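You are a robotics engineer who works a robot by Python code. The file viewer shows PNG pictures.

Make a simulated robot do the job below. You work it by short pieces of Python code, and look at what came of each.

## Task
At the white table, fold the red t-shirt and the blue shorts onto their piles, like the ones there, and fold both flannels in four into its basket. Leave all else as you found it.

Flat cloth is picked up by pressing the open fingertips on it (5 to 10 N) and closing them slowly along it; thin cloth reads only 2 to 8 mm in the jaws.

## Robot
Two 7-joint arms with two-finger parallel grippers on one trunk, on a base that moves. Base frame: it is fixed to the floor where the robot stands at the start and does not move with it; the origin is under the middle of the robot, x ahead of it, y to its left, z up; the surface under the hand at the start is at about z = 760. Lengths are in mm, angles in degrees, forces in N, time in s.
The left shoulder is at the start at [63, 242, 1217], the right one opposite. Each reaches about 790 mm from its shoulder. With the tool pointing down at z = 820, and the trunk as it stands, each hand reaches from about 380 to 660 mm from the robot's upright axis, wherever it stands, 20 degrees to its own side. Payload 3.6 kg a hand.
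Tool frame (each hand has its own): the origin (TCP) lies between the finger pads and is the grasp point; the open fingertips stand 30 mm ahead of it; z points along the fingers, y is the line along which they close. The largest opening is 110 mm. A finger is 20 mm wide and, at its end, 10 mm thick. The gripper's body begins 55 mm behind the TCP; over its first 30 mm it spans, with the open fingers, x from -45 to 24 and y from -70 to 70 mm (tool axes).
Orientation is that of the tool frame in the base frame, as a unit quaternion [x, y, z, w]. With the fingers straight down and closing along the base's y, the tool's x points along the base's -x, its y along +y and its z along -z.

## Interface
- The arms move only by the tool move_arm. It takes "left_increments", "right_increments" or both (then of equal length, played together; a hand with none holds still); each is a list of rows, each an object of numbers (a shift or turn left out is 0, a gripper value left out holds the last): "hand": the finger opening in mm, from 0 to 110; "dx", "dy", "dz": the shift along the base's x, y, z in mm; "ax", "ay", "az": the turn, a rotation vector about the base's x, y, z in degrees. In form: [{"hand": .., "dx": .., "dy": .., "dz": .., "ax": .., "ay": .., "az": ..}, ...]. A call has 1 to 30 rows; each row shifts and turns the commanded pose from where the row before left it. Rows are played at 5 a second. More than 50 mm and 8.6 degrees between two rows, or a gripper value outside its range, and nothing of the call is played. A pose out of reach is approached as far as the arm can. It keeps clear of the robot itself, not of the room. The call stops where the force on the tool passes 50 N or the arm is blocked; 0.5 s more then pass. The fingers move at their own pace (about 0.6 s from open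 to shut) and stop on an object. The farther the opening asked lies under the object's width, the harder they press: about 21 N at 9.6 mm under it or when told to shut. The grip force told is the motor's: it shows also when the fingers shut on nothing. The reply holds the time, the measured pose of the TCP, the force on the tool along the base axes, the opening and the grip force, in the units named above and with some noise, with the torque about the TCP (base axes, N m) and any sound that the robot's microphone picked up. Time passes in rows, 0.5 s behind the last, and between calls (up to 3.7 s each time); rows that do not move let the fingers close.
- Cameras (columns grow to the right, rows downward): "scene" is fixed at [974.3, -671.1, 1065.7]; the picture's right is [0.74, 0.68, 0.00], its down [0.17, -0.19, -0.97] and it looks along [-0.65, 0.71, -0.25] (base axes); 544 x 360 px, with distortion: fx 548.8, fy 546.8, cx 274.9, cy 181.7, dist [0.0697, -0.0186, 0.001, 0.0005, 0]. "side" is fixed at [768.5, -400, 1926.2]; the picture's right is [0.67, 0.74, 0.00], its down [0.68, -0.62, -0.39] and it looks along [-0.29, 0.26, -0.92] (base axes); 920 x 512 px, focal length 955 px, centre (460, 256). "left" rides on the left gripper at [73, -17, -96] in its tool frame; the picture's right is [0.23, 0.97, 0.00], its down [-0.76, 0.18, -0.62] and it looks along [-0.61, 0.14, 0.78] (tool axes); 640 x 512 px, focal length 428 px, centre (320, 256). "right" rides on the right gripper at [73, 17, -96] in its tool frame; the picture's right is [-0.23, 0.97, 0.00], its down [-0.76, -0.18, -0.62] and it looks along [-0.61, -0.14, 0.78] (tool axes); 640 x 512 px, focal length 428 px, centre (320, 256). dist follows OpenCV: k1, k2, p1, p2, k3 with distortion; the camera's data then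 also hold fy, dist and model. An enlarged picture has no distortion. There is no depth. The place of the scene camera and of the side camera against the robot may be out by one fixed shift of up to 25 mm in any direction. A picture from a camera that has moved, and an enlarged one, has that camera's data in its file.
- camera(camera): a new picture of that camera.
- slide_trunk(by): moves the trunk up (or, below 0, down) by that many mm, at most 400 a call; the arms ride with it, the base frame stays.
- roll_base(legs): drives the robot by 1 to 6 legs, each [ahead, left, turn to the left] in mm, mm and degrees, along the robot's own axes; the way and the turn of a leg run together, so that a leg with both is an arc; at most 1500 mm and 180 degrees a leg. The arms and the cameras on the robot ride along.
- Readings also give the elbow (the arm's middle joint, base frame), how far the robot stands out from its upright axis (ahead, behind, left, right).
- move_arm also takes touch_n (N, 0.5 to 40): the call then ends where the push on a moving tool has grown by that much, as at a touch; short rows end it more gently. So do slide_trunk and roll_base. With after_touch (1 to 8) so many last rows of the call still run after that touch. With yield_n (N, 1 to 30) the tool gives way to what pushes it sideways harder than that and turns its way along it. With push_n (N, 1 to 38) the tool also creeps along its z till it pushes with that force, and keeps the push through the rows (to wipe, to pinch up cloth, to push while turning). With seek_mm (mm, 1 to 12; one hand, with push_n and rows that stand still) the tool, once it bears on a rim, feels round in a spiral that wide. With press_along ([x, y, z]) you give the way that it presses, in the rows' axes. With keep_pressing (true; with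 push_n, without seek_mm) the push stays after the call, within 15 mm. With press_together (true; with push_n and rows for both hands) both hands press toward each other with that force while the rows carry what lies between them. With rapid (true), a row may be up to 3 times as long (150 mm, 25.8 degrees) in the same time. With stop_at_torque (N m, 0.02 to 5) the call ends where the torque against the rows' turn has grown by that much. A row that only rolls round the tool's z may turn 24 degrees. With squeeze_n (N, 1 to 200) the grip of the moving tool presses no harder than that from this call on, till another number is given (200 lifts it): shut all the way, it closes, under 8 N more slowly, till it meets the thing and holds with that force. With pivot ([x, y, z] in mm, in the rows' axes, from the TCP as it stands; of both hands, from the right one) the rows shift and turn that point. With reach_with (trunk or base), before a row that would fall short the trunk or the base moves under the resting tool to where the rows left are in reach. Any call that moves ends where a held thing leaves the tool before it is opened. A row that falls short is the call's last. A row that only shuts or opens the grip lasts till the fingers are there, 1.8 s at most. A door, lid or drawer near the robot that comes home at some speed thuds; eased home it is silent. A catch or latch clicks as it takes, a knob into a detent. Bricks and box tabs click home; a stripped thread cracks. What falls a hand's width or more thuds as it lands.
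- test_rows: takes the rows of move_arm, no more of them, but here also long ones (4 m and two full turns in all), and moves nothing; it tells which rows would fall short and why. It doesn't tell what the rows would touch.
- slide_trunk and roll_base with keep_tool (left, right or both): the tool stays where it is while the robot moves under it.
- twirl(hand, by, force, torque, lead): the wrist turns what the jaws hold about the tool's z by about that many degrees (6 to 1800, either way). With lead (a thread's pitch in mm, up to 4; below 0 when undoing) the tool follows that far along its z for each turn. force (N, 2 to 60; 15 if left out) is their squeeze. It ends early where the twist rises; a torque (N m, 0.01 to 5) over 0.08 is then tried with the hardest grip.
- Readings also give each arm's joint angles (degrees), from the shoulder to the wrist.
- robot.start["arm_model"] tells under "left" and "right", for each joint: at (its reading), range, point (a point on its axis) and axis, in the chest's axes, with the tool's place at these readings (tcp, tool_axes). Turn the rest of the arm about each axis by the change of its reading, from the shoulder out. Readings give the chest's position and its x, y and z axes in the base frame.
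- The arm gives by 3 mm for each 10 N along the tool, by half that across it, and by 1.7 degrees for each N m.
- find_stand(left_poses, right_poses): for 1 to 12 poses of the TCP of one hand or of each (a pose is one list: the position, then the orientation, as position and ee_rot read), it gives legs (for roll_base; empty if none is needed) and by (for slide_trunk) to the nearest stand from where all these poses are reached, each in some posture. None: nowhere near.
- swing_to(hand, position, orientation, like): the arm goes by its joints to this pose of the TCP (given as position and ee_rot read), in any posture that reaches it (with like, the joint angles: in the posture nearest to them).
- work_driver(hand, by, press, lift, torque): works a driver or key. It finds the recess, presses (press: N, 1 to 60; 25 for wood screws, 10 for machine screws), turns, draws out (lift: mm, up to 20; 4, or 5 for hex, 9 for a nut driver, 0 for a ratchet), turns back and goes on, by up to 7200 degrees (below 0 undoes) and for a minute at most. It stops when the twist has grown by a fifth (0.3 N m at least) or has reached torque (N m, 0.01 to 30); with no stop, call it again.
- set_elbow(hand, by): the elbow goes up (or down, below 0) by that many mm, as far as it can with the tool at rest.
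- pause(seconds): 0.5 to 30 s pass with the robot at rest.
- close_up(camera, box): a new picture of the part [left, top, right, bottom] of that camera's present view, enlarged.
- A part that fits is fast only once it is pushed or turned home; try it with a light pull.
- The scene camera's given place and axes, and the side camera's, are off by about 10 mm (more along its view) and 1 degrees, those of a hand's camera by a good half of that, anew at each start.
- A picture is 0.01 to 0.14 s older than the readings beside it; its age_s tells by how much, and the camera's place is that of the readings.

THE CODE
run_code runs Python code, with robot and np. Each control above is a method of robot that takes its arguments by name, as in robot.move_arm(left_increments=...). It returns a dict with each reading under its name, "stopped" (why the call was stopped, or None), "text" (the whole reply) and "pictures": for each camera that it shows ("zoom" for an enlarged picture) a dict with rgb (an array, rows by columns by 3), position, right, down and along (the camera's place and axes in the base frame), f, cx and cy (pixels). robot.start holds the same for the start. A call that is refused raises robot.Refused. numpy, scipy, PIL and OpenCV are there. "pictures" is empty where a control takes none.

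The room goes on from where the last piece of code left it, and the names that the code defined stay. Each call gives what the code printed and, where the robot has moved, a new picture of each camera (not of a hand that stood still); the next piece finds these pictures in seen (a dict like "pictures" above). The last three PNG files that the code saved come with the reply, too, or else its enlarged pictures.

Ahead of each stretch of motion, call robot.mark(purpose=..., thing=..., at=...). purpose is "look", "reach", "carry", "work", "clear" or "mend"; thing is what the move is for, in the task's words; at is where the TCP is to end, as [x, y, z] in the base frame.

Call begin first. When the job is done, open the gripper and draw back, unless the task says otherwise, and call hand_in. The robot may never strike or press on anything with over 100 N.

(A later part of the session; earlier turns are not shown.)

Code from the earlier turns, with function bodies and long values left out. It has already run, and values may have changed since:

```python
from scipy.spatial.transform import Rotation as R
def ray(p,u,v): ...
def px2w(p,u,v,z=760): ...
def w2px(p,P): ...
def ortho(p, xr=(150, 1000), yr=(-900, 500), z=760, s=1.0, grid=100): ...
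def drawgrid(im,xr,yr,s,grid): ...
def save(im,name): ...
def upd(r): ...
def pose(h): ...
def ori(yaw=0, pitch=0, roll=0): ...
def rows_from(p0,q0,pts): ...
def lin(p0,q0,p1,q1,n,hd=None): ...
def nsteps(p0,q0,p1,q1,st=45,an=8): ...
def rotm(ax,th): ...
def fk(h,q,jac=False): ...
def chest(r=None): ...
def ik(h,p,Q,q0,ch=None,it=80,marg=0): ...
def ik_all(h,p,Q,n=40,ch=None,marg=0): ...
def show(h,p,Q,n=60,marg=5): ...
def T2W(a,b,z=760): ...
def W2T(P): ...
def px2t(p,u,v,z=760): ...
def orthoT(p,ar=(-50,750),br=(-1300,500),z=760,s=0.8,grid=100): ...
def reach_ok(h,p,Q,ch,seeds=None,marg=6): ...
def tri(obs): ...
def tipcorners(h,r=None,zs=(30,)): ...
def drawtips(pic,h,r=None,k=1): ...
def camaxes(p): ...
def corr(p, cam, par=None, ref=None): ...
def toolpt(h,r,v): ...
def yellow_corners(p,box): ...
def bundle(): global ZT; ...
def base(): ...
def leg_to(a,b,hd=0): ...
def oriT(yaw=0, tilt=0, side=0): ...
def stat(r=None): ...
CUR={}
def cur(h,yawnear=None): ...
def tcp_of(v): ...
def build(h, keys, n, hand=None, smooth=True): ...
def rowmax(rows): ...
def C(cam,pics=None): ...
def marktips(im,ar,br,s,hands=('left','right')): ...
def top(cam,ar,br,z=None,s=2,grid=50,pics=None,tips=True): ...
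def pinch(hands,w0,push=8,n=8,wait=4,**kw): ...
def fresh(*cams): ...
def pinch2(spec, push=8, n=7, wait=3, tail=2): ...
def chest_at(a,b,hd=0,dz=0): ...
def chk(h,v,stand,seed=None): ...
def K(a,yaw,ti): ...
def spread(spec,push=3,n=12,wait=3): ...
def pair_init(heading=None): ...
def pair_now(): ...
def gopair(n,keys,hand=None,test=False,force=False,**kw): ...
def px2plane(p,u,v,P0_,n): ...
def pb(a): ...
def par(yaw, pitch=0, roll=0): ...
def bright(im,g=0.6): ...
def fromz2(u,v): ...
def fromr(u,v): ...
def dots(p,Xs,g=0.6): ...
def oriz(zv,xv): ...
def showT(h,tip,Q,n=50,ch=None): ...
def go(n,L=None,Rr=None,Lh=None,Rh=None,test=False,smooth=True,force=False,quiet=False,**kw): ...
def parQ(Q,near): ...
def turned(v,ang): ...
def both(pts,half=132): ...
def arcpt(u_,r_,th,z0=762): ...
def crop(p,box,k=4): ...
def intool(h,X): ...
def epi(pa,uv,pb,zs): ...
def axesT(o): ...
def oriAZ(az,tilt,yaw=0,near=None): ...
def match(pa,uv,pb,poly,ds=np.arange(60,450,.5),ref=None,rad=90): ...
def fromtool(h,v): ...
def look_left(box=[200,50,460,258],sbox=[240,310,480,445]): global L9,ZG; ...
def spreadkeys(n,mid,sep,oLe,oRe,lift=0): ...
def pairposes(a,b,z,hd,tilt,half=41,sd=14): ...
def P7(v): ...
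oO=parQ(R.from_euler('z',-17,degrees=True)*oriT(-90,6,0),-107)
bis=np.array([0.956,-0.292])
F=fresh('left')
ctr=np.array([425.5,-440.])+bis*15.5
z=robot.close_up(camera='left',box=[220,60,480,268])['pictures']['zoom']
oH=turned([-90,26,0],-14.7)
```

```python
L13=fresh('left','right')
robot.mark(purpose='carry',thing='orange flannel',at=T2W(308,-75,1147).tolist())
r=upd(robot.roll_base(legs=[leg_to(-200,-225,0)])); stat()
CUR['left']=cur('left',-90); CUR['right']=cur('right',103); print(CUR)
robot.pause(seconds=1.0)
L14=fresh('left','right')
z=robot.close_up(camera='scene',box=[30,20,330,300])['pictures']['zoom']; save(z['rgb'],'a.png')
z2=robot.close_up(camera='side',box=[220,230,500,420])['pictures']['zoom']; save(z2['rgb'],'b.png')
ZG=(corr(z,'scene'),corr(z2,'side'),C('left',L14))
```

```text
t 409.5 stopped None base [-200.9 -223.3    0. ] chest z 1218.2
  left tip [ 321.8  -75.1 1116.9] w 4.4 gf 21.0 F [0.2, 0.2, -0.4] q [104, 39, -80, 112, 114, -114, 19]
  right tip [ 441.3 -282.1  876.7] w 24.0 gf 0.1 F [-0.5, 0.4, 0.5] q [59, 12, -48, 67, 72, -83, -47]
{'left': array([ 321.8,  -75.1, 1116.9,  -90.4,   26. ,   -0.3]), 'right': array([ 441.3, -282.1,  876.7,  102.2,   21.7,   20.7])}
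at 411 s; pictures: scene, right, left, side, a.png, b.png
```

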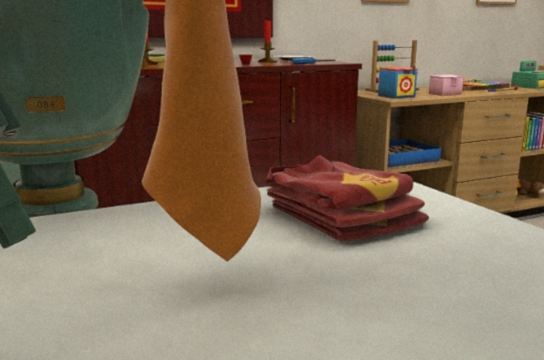

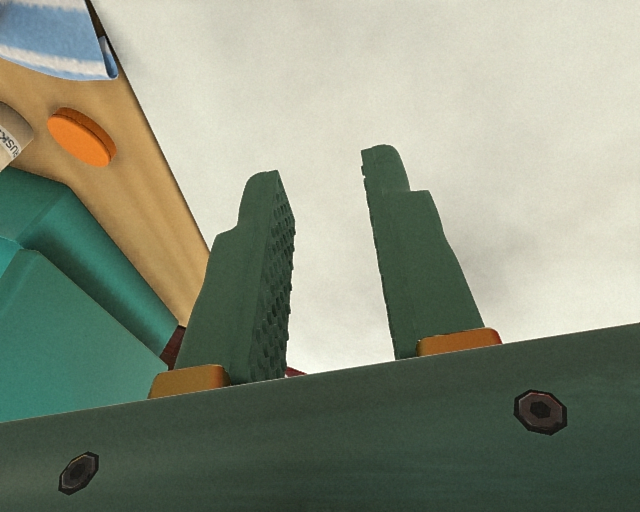

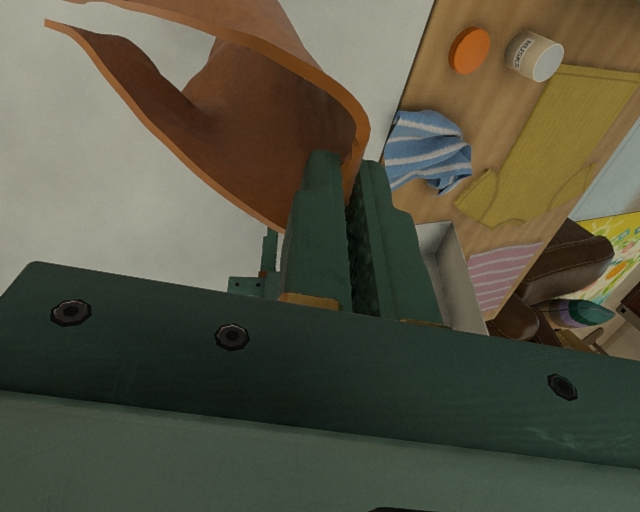

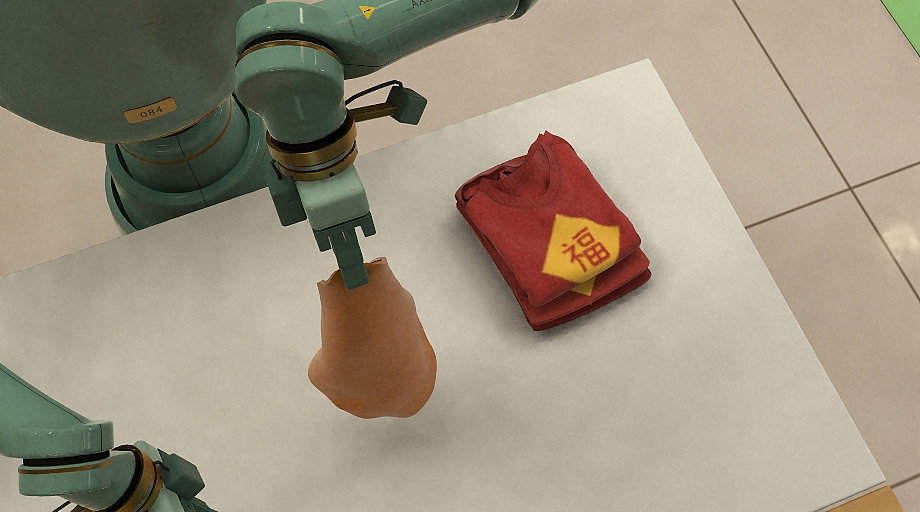

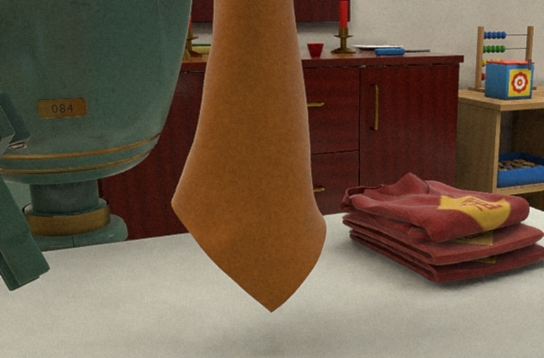

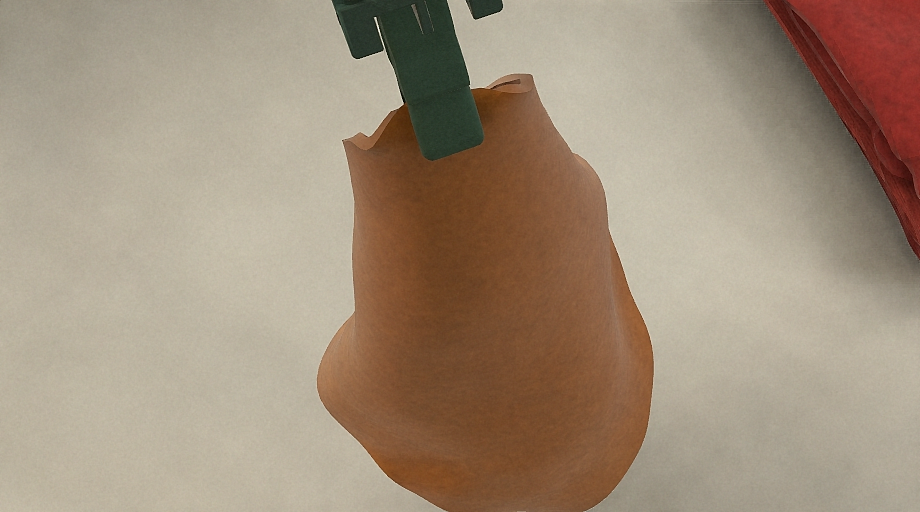

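```python
z3=robot.close_up(camera='left',box=[0,0,300,240])['pictures']['zoom']; save(bright(z3['rgb']),'a.png')
z2=robot.close_up(camera='side',box=[280,240,440,330])['pictures']['zoom']; save(z2['rgb'],'b.png')
ZO=(corr(z3,'left',ref=L14['left']),corr(z2,'side'))
X,res=tri([(ZG[2],(46,22)),(ZG[1],(344,140))]); print(W2T(X).round(1),res.round(1)); O4=W2T(X)
print(W2T(np.array(ZG[2]['position'])).round())
botS=[(344,140),(352,180),(356,220),(353,270),(355,310),(335,335),(320,365),(319,395)]
for uv in ((80,28),(105,33),(130,42),(155,66),(180,92)): print('bot',uv,match(ZG[2],uv,ZG[1],botS,ref=O4,rad=140))
longS=[(344,140),(358,138),(366,144),(378,136),(392,116),(403,107)]
for uv in ((70,33),(85,48),(110,85),(150,128),(200,175)): print('long',uv,match(ZG[2],uv,ZG[1],longS,ref=O4,rad=200))
```

```text
[231.  -97.8 918.6] [10.6 10.6]
[ 246.   -5. 1224.]
bot (80, 28) (array([ 256., -123.,  799.]), np.float64(13.7))
bot (105, 33) (array([ 273., -116.,  832.]), np.float64(32.3))
bot (130, 42) (array([ 287., -111.,  864.]), np.float64(44.3))
bot (155, 66) (array([ 298., -114.,  902.]), np.float64(34.9))
bot (180, 92) (array([ 307., -117.,  937.]), np.float64(23.0))
long (70, 33) (array([248., -76., 976.]), np.float64(13.9))
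long (85, 48) (array([253., -78., 991.]), np.float64(9.7))
long (110, 85) (array([ 261.,  -88., 1007.]), np.float64(0.1))
long (150, 128) (array([ 275.,  -99., 1028.]), np.float64(0.4))
long (200, 175) (array([ 289., -101., 1067.]), np.float64(0.1))
at 415 s; pictures: a.png, b.png
```

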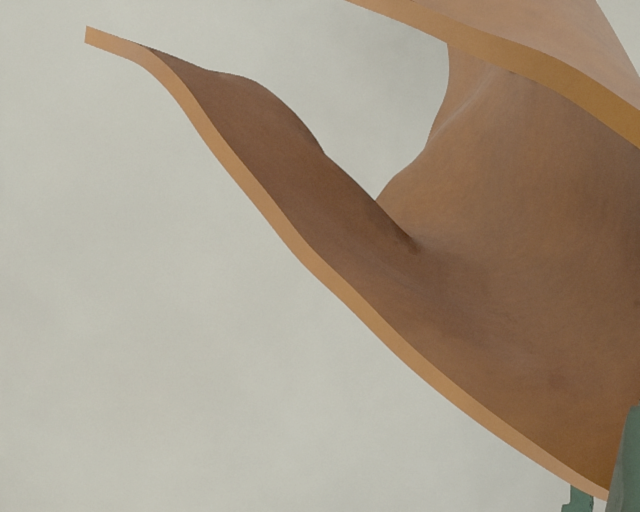

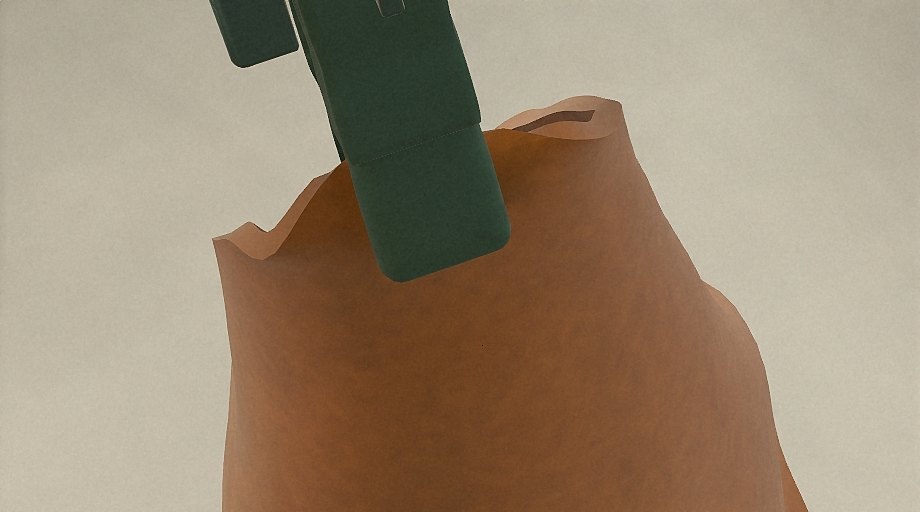

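```python
tipw=T2W(*cur('left')[:3])
for zz in (925,915,905,895):
    X=px2w(ZO[0],86,35,zz); print(zz,W2T(X).round(1),np.linalg.norm(X-tipw).round(),w2px(ZO[1],X).round(),w2px(ZG[0],X).round())
for uv,zz in (((140,50),900),((200,68),890),((250,80),883),((325,153),870)): print('bot',W2T(px2w(ZO[0],*uv,zz)).round())
for uv,zz in (((140,56),925),((180,90),945),((240,175),990)): print('long',W2T(px2w(ZO[0],*uv,zz)).round())
for nm,(az,G) in dict(a=(15,[325,-235,915]),b=(25,[325,-245,915]),c=(40,[300,-200,915])).items():
    o=oriAZ(az,66); x,y,f=axesT(o); ch=chest_at(-200.9,-223.3,0); print(nm); showT('right',np.array(G)-70*f,oriT(*o),n=24,ch=ch)
```

```text
925 [234.7 -84.3 925. ] 211.0 [337. 235.] [228. 139.]
915 [234.3 -86.9 915. ] 220.0 [329. 257.] [226. 149.]
905 [234.  -89.6 905. ] 230.0 [322. 278.] [224. 158.]
895 [233.6 -92.3 895. ] 239.0 [314. 300.] [221. 168.]
bot [247. -93. 900.]
bot [262. -99. 890.]
bot [ 276. -103.  883.]
bot [ 301. -129.  870.]
long [246. -88. 925.]
long [254. -89. 945.]
long [264. -93. 990.]
a
    [ 41.  28. -76. 127.   9. -95.  98.] [  31. -586.  982.]
    [  11.   12.  -46.  127.  133.   78. -167.] [ -95. -508.  910.]
b
    [ 58.  40. -90. 130.   9. -79. 102.] [  61. -645. 1055.]
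    [  2.   6. -28. 130. 160.  66. 167.] [-141. -485.  904.]
    [  22.   30.  -52.  130.  151.   70. -156.] [ -46. -601.  950.]
c
    [  2.   5. -23. 129.  38. -68.   4.] [-139. -478.  904.]
    [  69.   42. -101.  129.    4.  -60.   98.] [  81. -653. 1095.]
    [  49.   42.  -79.  129.  160.   57. -134.] [  33. -653. 1034.]
at 415 s; pictures: none, as the robot has not moved
```

```python
oH2=turned([-90,26,0],40); oR=oriAZ(20,66); x,y,f=axesT(oR)
Cn=np.array([326,-246.5,910]); G=Cn-12*x+16*f; pre=G-75*f; print(np.round(oH2),np.round(oR),G.round(),pre.round())
kl=[(12,[385,-180,1117]+list(oH2)),(17,[385,-180,1117]+list(oH2))]
kr=[(5,[375,-345,900,75,34,20]),(11,[290,-320,940,36,53,20]),(17,list(pre)+list(oR))]
go(20,L=kl,Rr=kr+[(20,list(G)+list(oR))],test=True)
robot.mark(purpose='reach',thing='orange flannel',at=T2W(*(G-30*f)).tolist())
r=go(17,L=kl,Rr=kr,Rh=[(1,24),(10,36)])
```

```text
[-53.  20.  16.] [ 8. 65. 18.] [ 344. -240.  914.] [ 280. -263.  945.]
test 20 {'left_increments': (np.float64(18.3), np.float64(5.7)), 'right_increments': (np.float64(33.6), np.float64(6.6))} every row is in reach
t 419.2 stopped None base [-200.9 -223.3    0. ] chest z 1218.2
  left tip [ 384.9 -179.7 1117.3] w 4.4 gf 21.1 F [0.1, 0.8, -0.2] q [114, 4, -96, 70, 123, -120, 55]
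  right tip [ 279.9 -262.9  944.5] w 36.8 gf 0.1 F [-0.7, 0.1, 0.4] q [8, 9, -36, 127, 6, -70, 40]
  > left joints allow a turn about the tool's z of: [250.0, -150.0] | right joints allow a turn about the tool's z of: [30.0, -340.0]
at 419 s; pictures: scene, right, left, side
```

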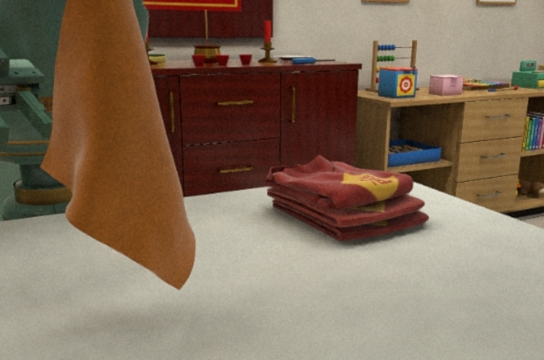

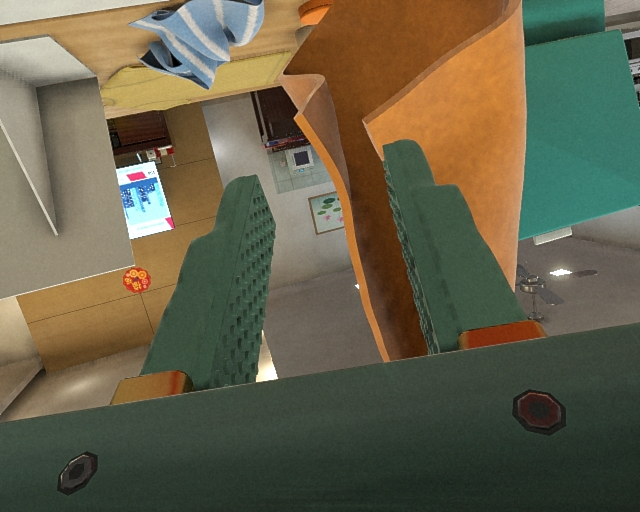

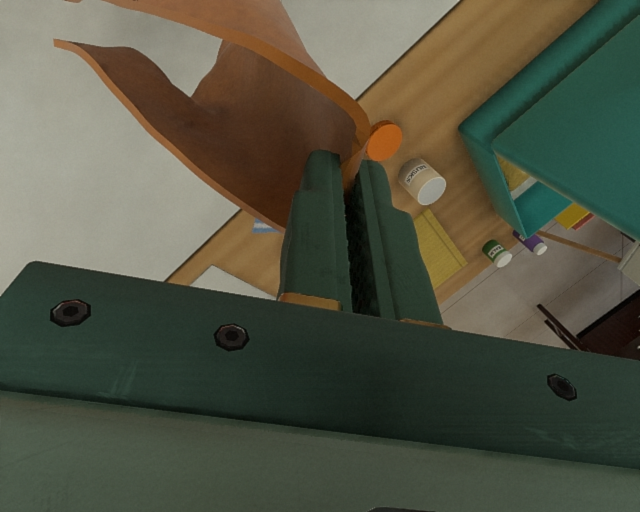

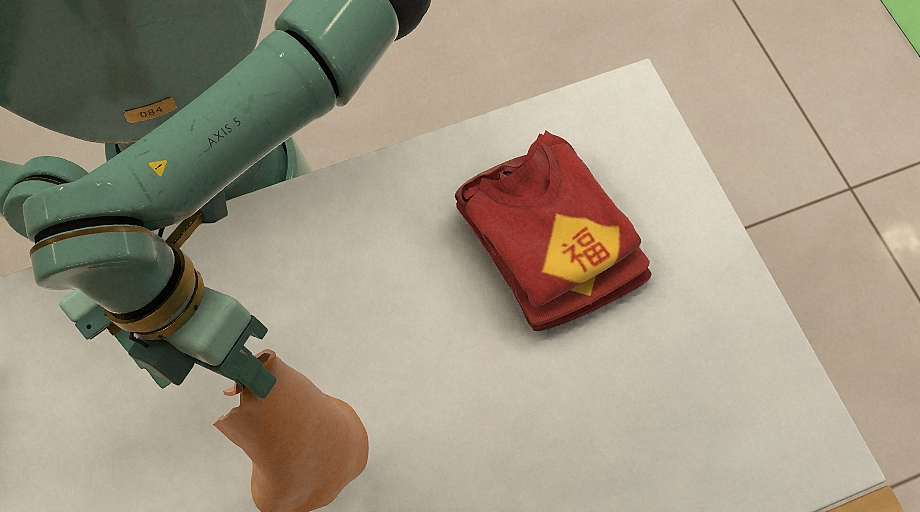

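```python
robot.pause(seconds=0.8)
L15=fresh('left','right')
z=robot.close_up(camera='right',box=[230,40,450,216])['pictures']['zoom']; save(z['rgb'],'a.png')
z2=robot.close_up(camera='side',box=[180,340,380,452])['pictures']['zoom']; save(z2['rgb'],'b.png')
z3=robot.close_up(camera='scene',box=[0,100,160,240])['pictures']['zoom']; save(z3['rgb'],'c.png')
ZO=(corr(z,'right',ref=L15['right']),corr(z2,'side'),corr(z3,'scene'))
```

```text
at 425 s; pictures: scene, side, a.png, b.png, c.png
```

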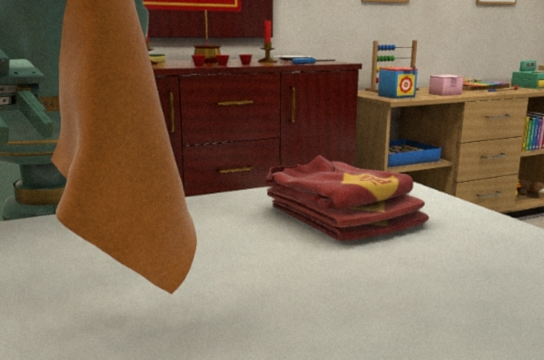

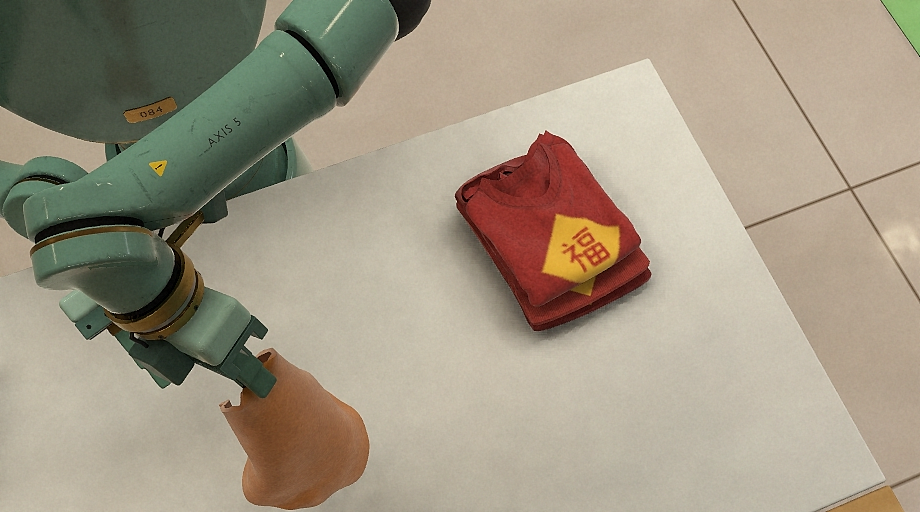

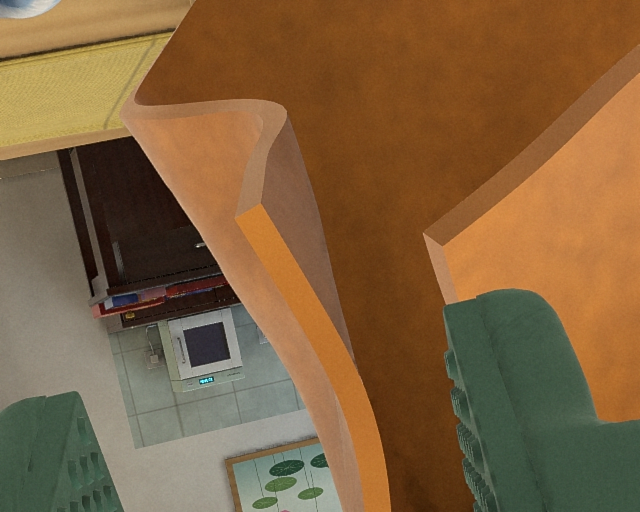

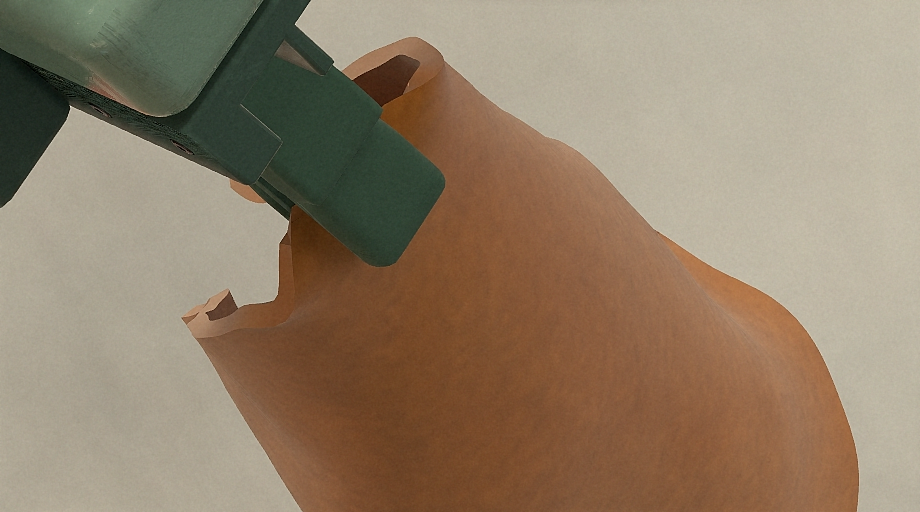

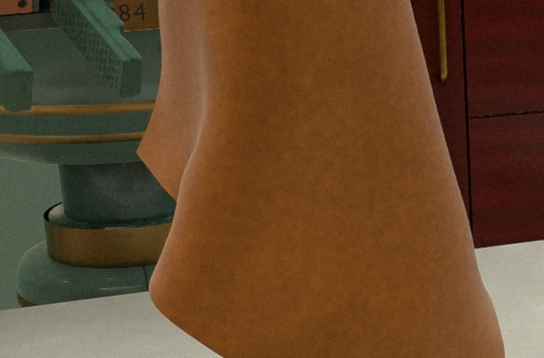

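```python
save(L15['left']['rgb'],'a.png')
X,res=tri([(ZO[0],(249,211)),(ZO[1],(186,319)),(ZO[2],(137,152))]); print(W2T(X).round(1),res.round(1),intool('right',X).round(1)); O4=W2T(X)
X2,res=tri([(ZO[0],(249,211)),(ZO[1],(186,319))]); print(W2T(X2).round(1),res.round(1),intool('right',X2).round(1))
X3,res=tri([(ZO[0],(433,240)),(ZO[1],(231,187))]); print('other',W2T(X3).round(1),res.round(1),intool('right',X3).round(1))
longC=[(137,152),(148,125),(158,100),(162,60),(160,0)]
for uv in ((290,285),(330,345),(362,410),(374,480)):
    Pm,dd=match(ZO[0],uv,ZO[1],[(186,319),(205,312),(228,293),(236,310),(270,305),(282,245)],ref=O4,rad=70); print('long',uv,dd,intool('right',T2W(*Pm)).round(1))
botC=[(137,152),(160,182),(178,202)]
for uv in ((258,160),(275,118),(230,106)):
    Pm,dd=match(ZO[0],uv,ZO[2],botC,ref=O4,rad=70); print('bot',uv,dd,intool('right',T2W(*Pm)).round(1))
# the side camera's offset against the right tool
p,Q=pose('right'); w=36.8
for v in ([10,w/2,0],[-10,w/2,0],[10,-w/2,0],[-10,-w/2,0]):
    Xw=p+Q.apply(np.array(v)+[0,0,30.]); print(v,w2px(ZO[2],Xw).round(),w2px(C('side'),Xw).round(),w2px(ZO[0],Xw).round())
```

```text
[ 324.4 -246.5  918.1] [2.4 1.8 0.7] [ 4.6  0.3 54.1]
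[ 324.3 -246.9  917.9] [2.1 2.1] [ 5. -0. 54.]
other [ 302.4 -228.7  927.8] [3.5 3.5] [ 1.9 24.5 36.8]
long (290, 285) 6.4 [-6.9  0.5 53.2]
long (330, 345) 0.2 [-16.5   4.6  52.8]
long (362, 410) 0.4 [-28.7   7.   52.9]
long (374, 480) 0.8 [-40.    7.   51.3]
bot (258, 160) 0.1 [ 1.3 -1.8 86.3]
bot (275, 118) 0.1 [ 7.   2.4 85.8]
bot (230, 106) 17.8 [ 8.6 -4.7 91.9]
[10, 18.4, 0] [119.  89.] [200. 359.] [436. 311.]
[-10, 18.4, 0] [123.  50.] [200. 360.] [464. 479.]
[10, -18.4, 0] [ 34. 100.] [171. 382.] [ 81. 390.]
[-10, -18.4, 0] [36. 60.] [170. 383.] [139. 546.]
at 425 s; pictures: a.png
```

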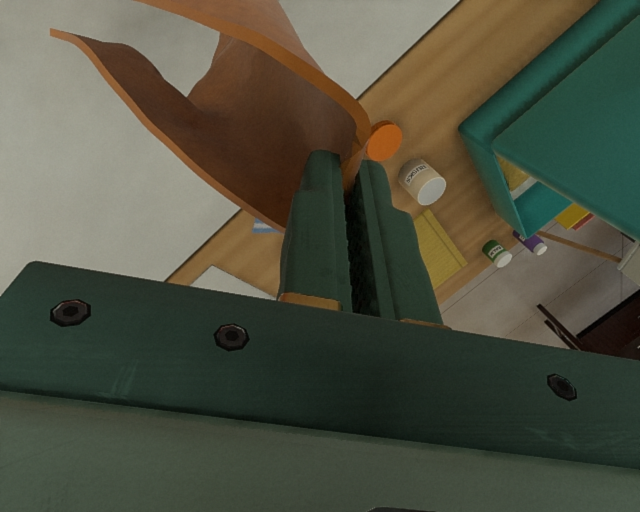

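```python
E=fromtool('right',[-8,-1,53.3]); oR2=oriAZ(36,67); x,y,f=axesT(oR2); G=E+16*f; print(G.round(1))
r=go(8,Rr=[(4,list(E-28*f)+list(oR2)),(8,list(G)+list(oR2))],Rh=[(1,34),(3,23)])
def look_right(box=[200,60,460,268],sbox=[160,340,360,452],cbox=[0,80,160,220]):
    global ZO,L15
    L15=fresh('right')
    z=robot.close_up(camera='right',box=box)['pictures']['zoom']; save(z['rgb'],'a.png')
    z2=robot.close_up(camera='side',box=sbox)['pictures']['zoom']; save(z2['rgb'],'b.png')
    z3=robot.close_up(camera='scene',box=cbox)['pictures']['zoom']; save(z3['rgb'],'c.png')
    ZO=(corr(z,'right',ref=L15['right']),corr(z2,'side'),corr(z3,'scene'))
look_right()
```

```text
[ 341.  -237.6  923.7]
t 426.9 stopped None base [-200.9 -223.3    0. ] chest z 1218.2
  left tip [ 385.  -179.8 1117.3] w 4.4 gf 21.2 F [0.2, 0.8, -0.4] q [114, 4, -96, 70, 123, -120, 55]
  right tip [ 341.1 -238.3  924.5] w 22.8 gf 0.1 F [-1.1, -0.2, 0.5] q [23, 18, -39, 111, 28, -52, 26]
  > right joints allow a turn about the tool's z of: [70.0, -330.0]
at 428 s; pictures: scene, right, side, a.png, b.png, c.png
```

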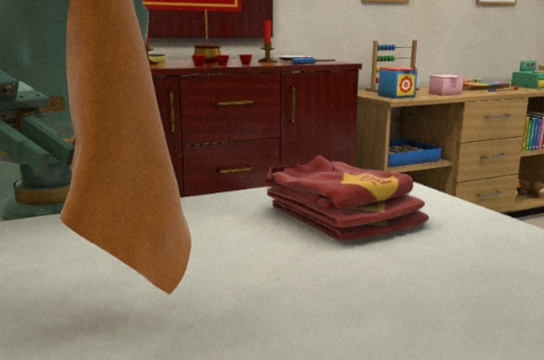

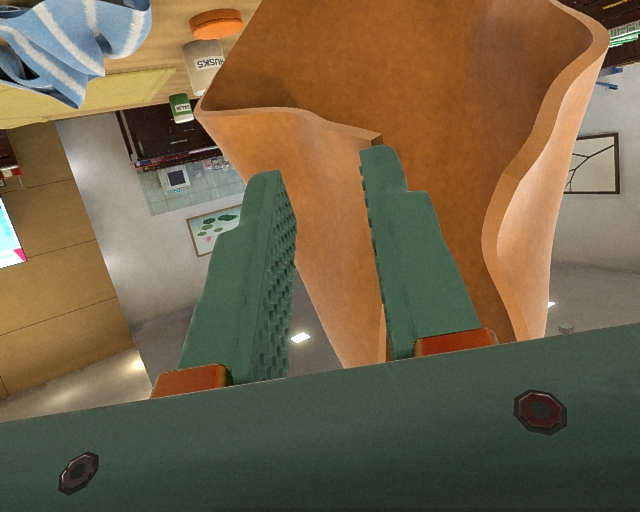

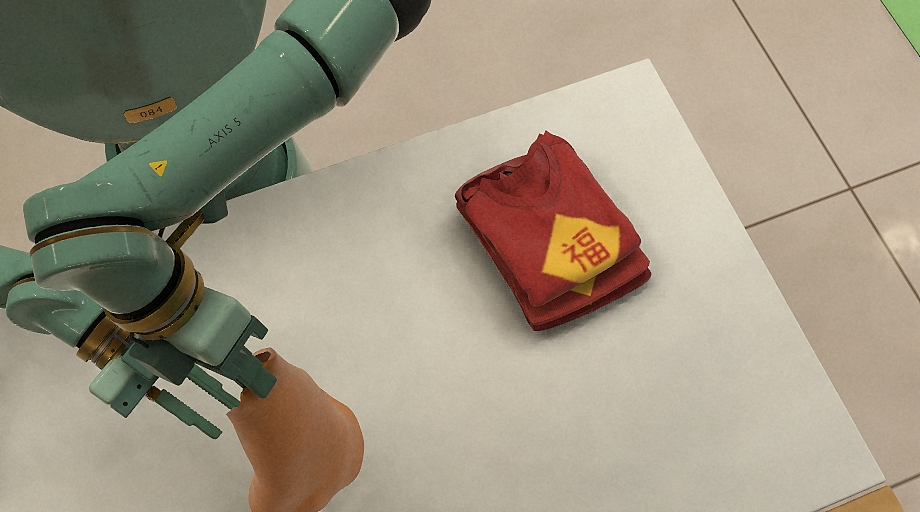

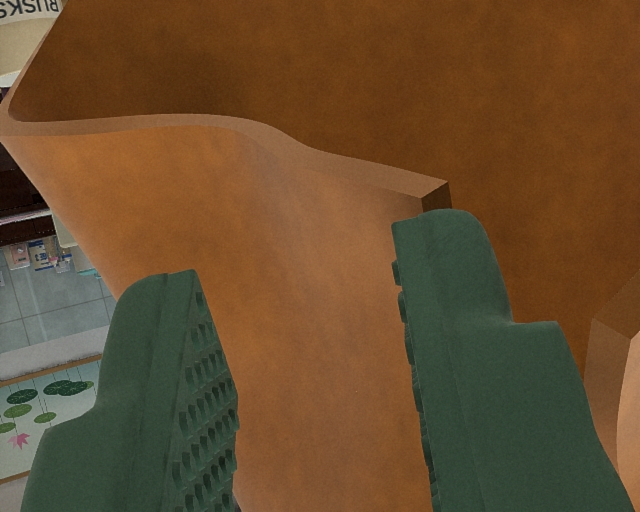

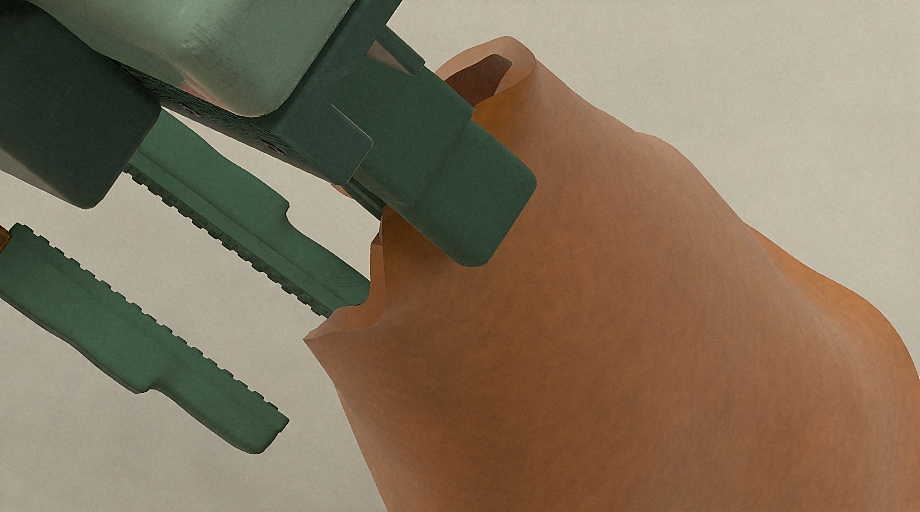

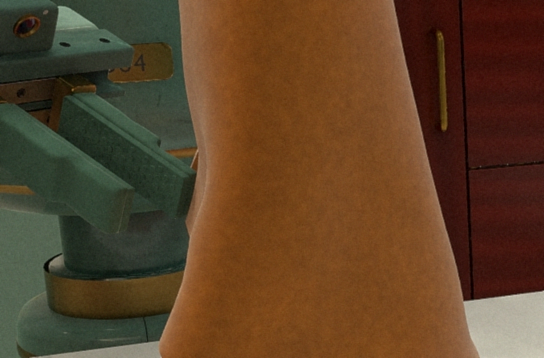

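```python
A=fromtool('right',[0,4,-16]); B=fromtool('right',[0,4,0])
r=go(7,Rr=[(3,list(A)+list(oR2)),(4,list(A)+list(oR2)),(7,list(B)+list(oR2))],Rh=[(1,28),(2,32),(7,32)])
look_right()
```

```text
t 431.8 stopped None base [-200.9 -223.3    0. ] chest z 1218.1
  left tip [ 385.1 -179.5 1117.2] w 4.4 gf 21.0 F [0.2, 1.1, -0.3] q [114, 4, -96, 70, 123, -120, 55]
  right tip [ 339.1 -235.   924.2] w 32.0 gf 0.1 F [-1.0, 0.0, 0.2] q [23, 18, -39, 111, 27, -52, 26]
  > right joints allow a turn about the tool's z of: [70.0, -330.0]
at 433 s; pictures: scene, right, side, a.png, b.png, c.png
```

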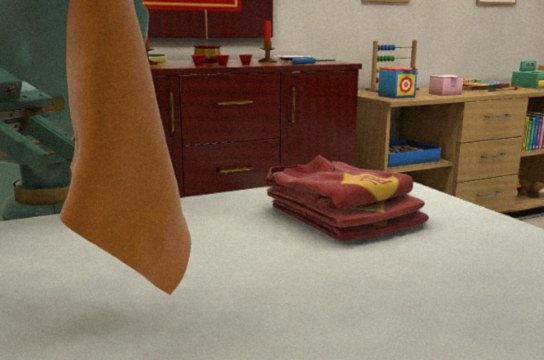

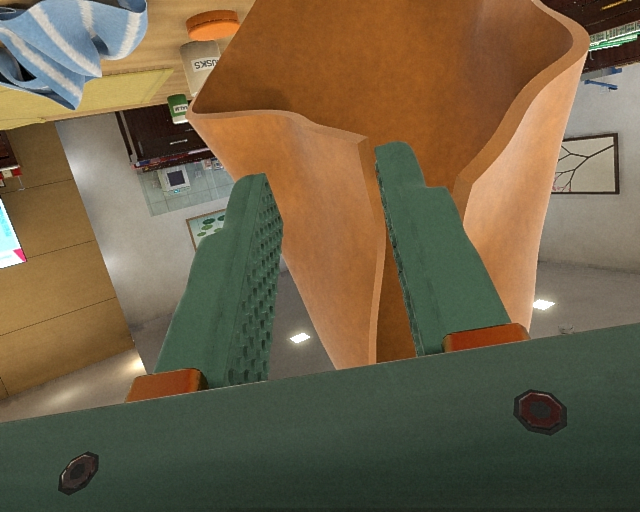

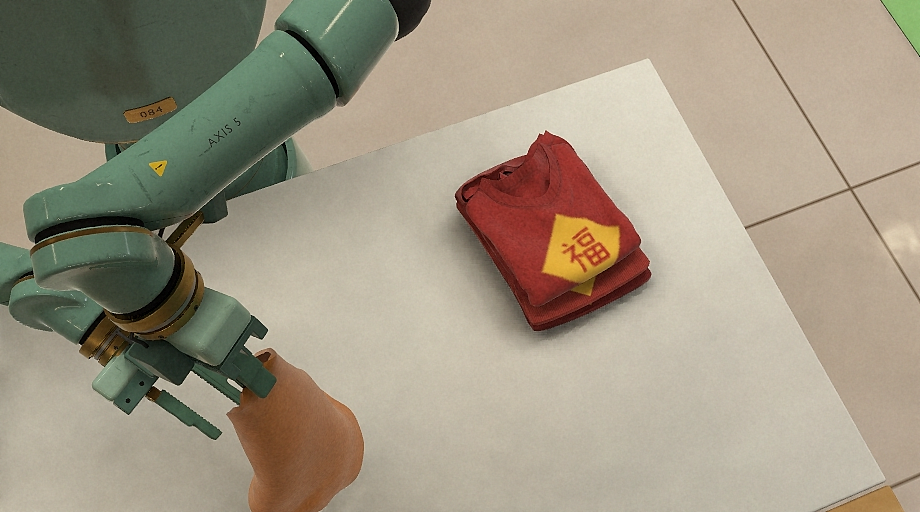

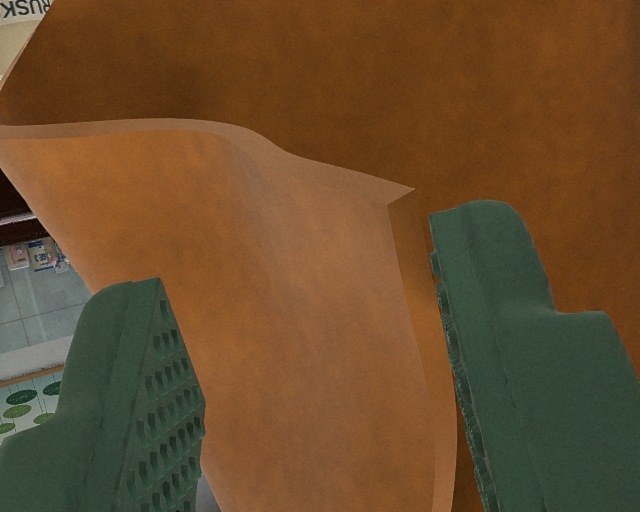

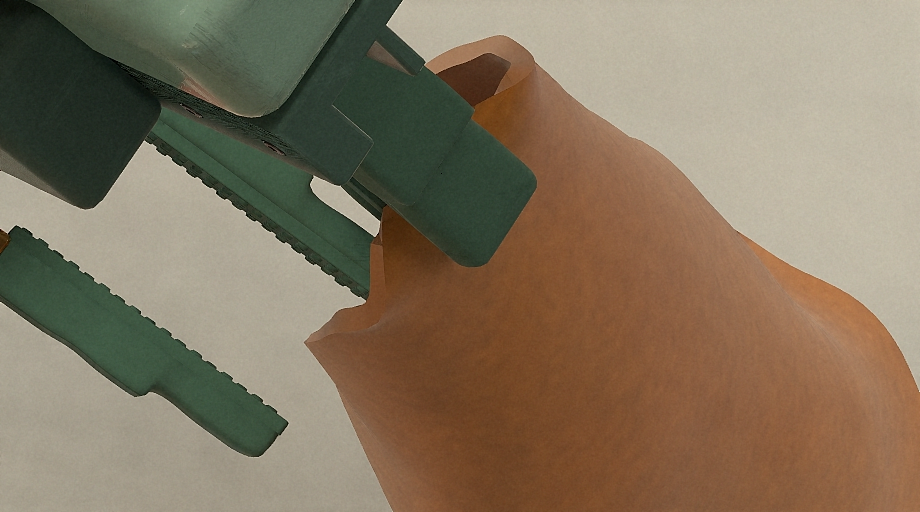

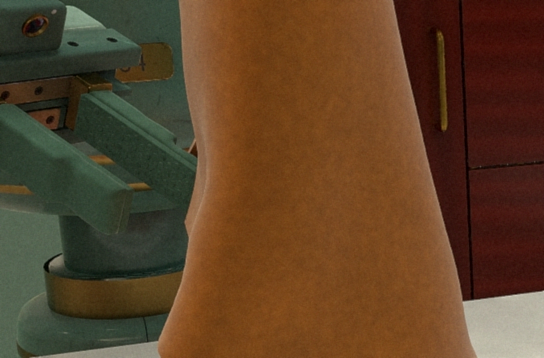

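```python
X,res=tri([(ZO[0],(400,196)),(ZO[2],(185,222))]); print(W2T(X).round(1),res.round(1),intool('right',X).round(1),w2px(ZO[1],X).round())
p,Q=pose('right'); w=32
for v in ([10,w/2,0],[-10,w/2,0],[10,-w/2,0],[-10,-w/2,0]):
    Xw=p+Q.apply(np.array(v)+[0,0,30.]); print(v,w2px(ZO[2],Xw).round(),w2px(ZO[1],Xw).round(),w2px(ZO[0],Xw).round())
d=ray(ZO[0],400,196); d/=np.linalg.norm(d)
for s in (120,130,140,150,160,170): 
    Xw=ZO[0]['position']+d*s; print(s,intool('right',Xw).round(1),w2px(ZO[1],Xw).round(),w2px(ZO[2],Xw).round(),np.linalg.norm(Xw-T2W(*cur('left')[:3])).round())
F=fresh('left'); save(F['left']['rgb'],'a.png')
```

```text
[ 326.  -227.7  910.3] [1.5 1.5] [15.3 13.6 -0.4] [359. 310.]
[10, 16.0, 0] [193. 207.] [370. 301.] [422. 220.]
[-10, 16.0, 0] [203. 165.] [380. 299.] [447. 362.]
[10, -16.0, 0] [131. 223.] [283. 418.] [161. 279.]
[-10, -16.0, 0] [140. 180.] [292. 418.] [208. 411.]
120 [16.1 14.  -5.8] [341. 294.] [177. 214.] 221.0
130 [12.1 14.1  3.3] [375. 317.] [194. 216.] 217.0
140 [ 8.  14.1 12.5] [410. 340.] [212. 218.] 214.0
150 [ 3.9 14.1 21.6] [445. 362.] [229. 220.] 211.0
160 [-0.2 14.1 30.7] [479. 385.] [247. 223.] 209.0
170 [-4.3 14.1 39.9] [514. 408.] [265. 225.] 207.0
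at 433 s; pictures: a.png
```

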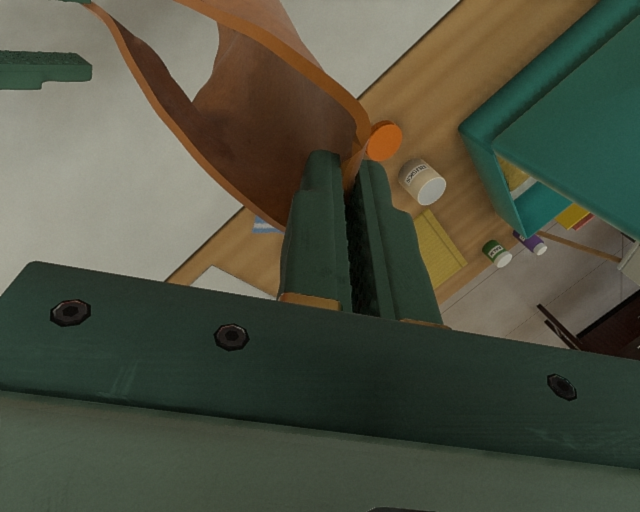

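```python
A=fromtool('right',[1,4,1]); B=fromtool('right',[3,4,17])
r=go(5,Rr=[(2,list(A)+list(oR2)),(5,list(B)+list(oR2))],smooth=False)
look_right()
```

```text
t 434.5 stopped None base [-200.9 -223.3    0. ] chest z 1218.1
  left tip [ 385.1 -179.7 1117.2] w 4.4 gf 20.6 F [0.2, 1.0, -0.1] q [114, 4, -96, 70, 123, -120, 55]
  right tip [ 348.1 -223.   915.1] w 32.0 gf 0.0 F [-0.9, 0.5, 0.6] q [24, 15, -40, 107, 25, -51, 26]
  > right joints allow a turn about the tool's z of: [70.0, -330.0]
at 435 s; pictures: scene, right, side, a.png, b.png, c.png
```

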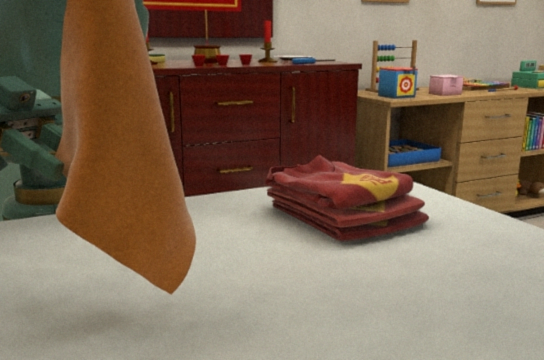

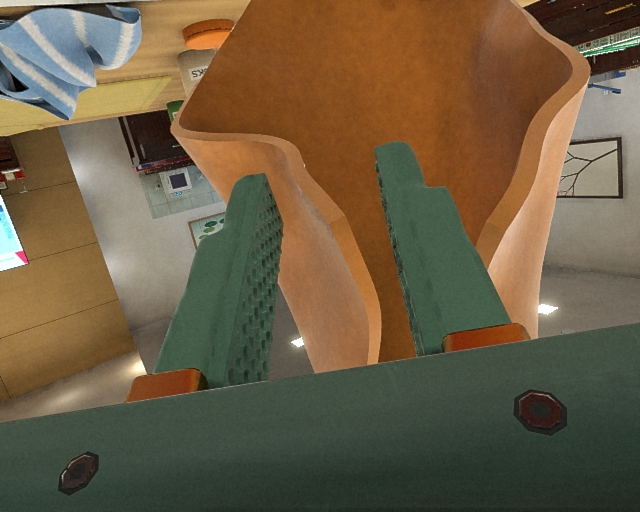

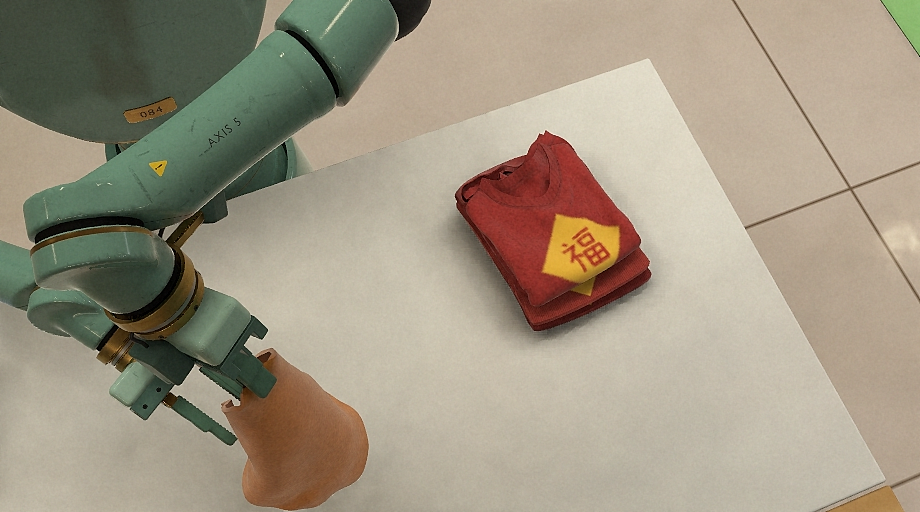

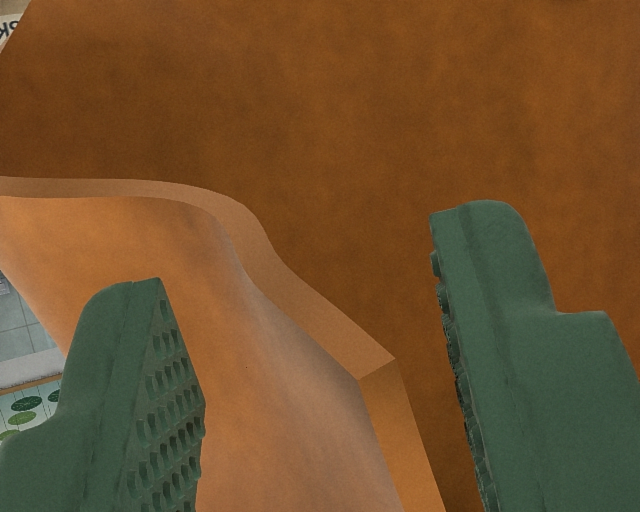

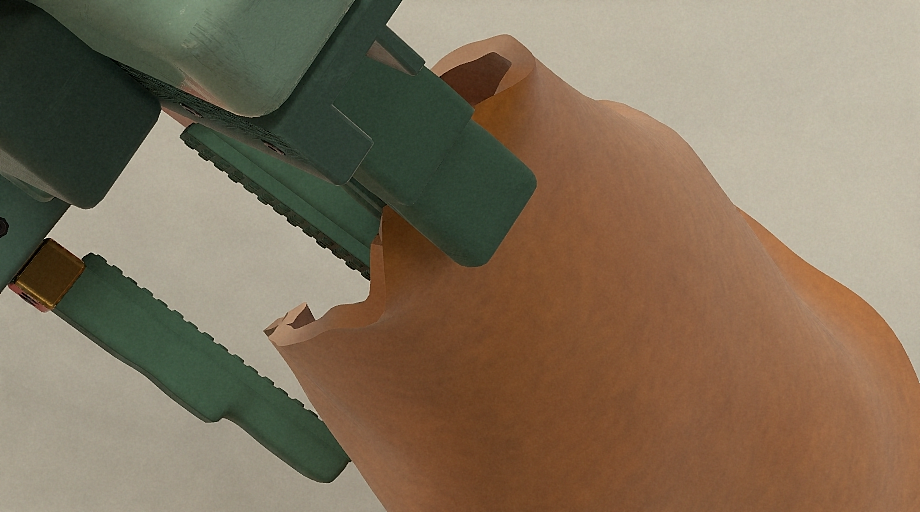

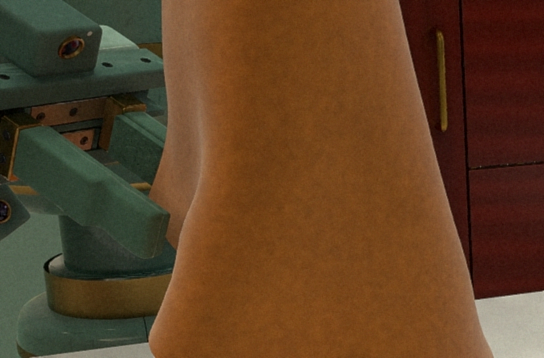

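```python
X,res=tri([(ZO[0],(378,368)),(ZO[2],(150,192))]); c=intool('right',X); print(W2T(X).round(1),res.round(1),c.round(1))
B=fromtool('right',[c[0]-12,1,c[2]+16])
r=go(7,Rr=[(3,list(B)+list(oR2)),(7,list(B)+list(oR2))],Rh=[(1,32),(3,30),(6,0),(7,0)])
look_right()
```

```text
[ 309.2 -239.3  917.5] [1.7 1.7] [ 13.9   9.6 -38.7]
t 443.2 stopped None base [-200.9 -223.3    0. ] chest z 1218.1
  left tip [ 385.  -179.7 1117.2] w 4.4 gf 20.9 F [0.2, 1.3, -0.2] q [114, 4, -96, 70, 123, -120, 55]
  right tip [ 329.8 -234.7  921.8] w 3.2 gf 8.6 F [-0.3, 0.0, 0.4] q [22, 18, -39, 112, 26, -53, 27]
  > right joints allow a turn about the tool's z of: [70.0, -330.0]
at 443 s; pictures: scene, right, side, a.png, b.png, c.png
```

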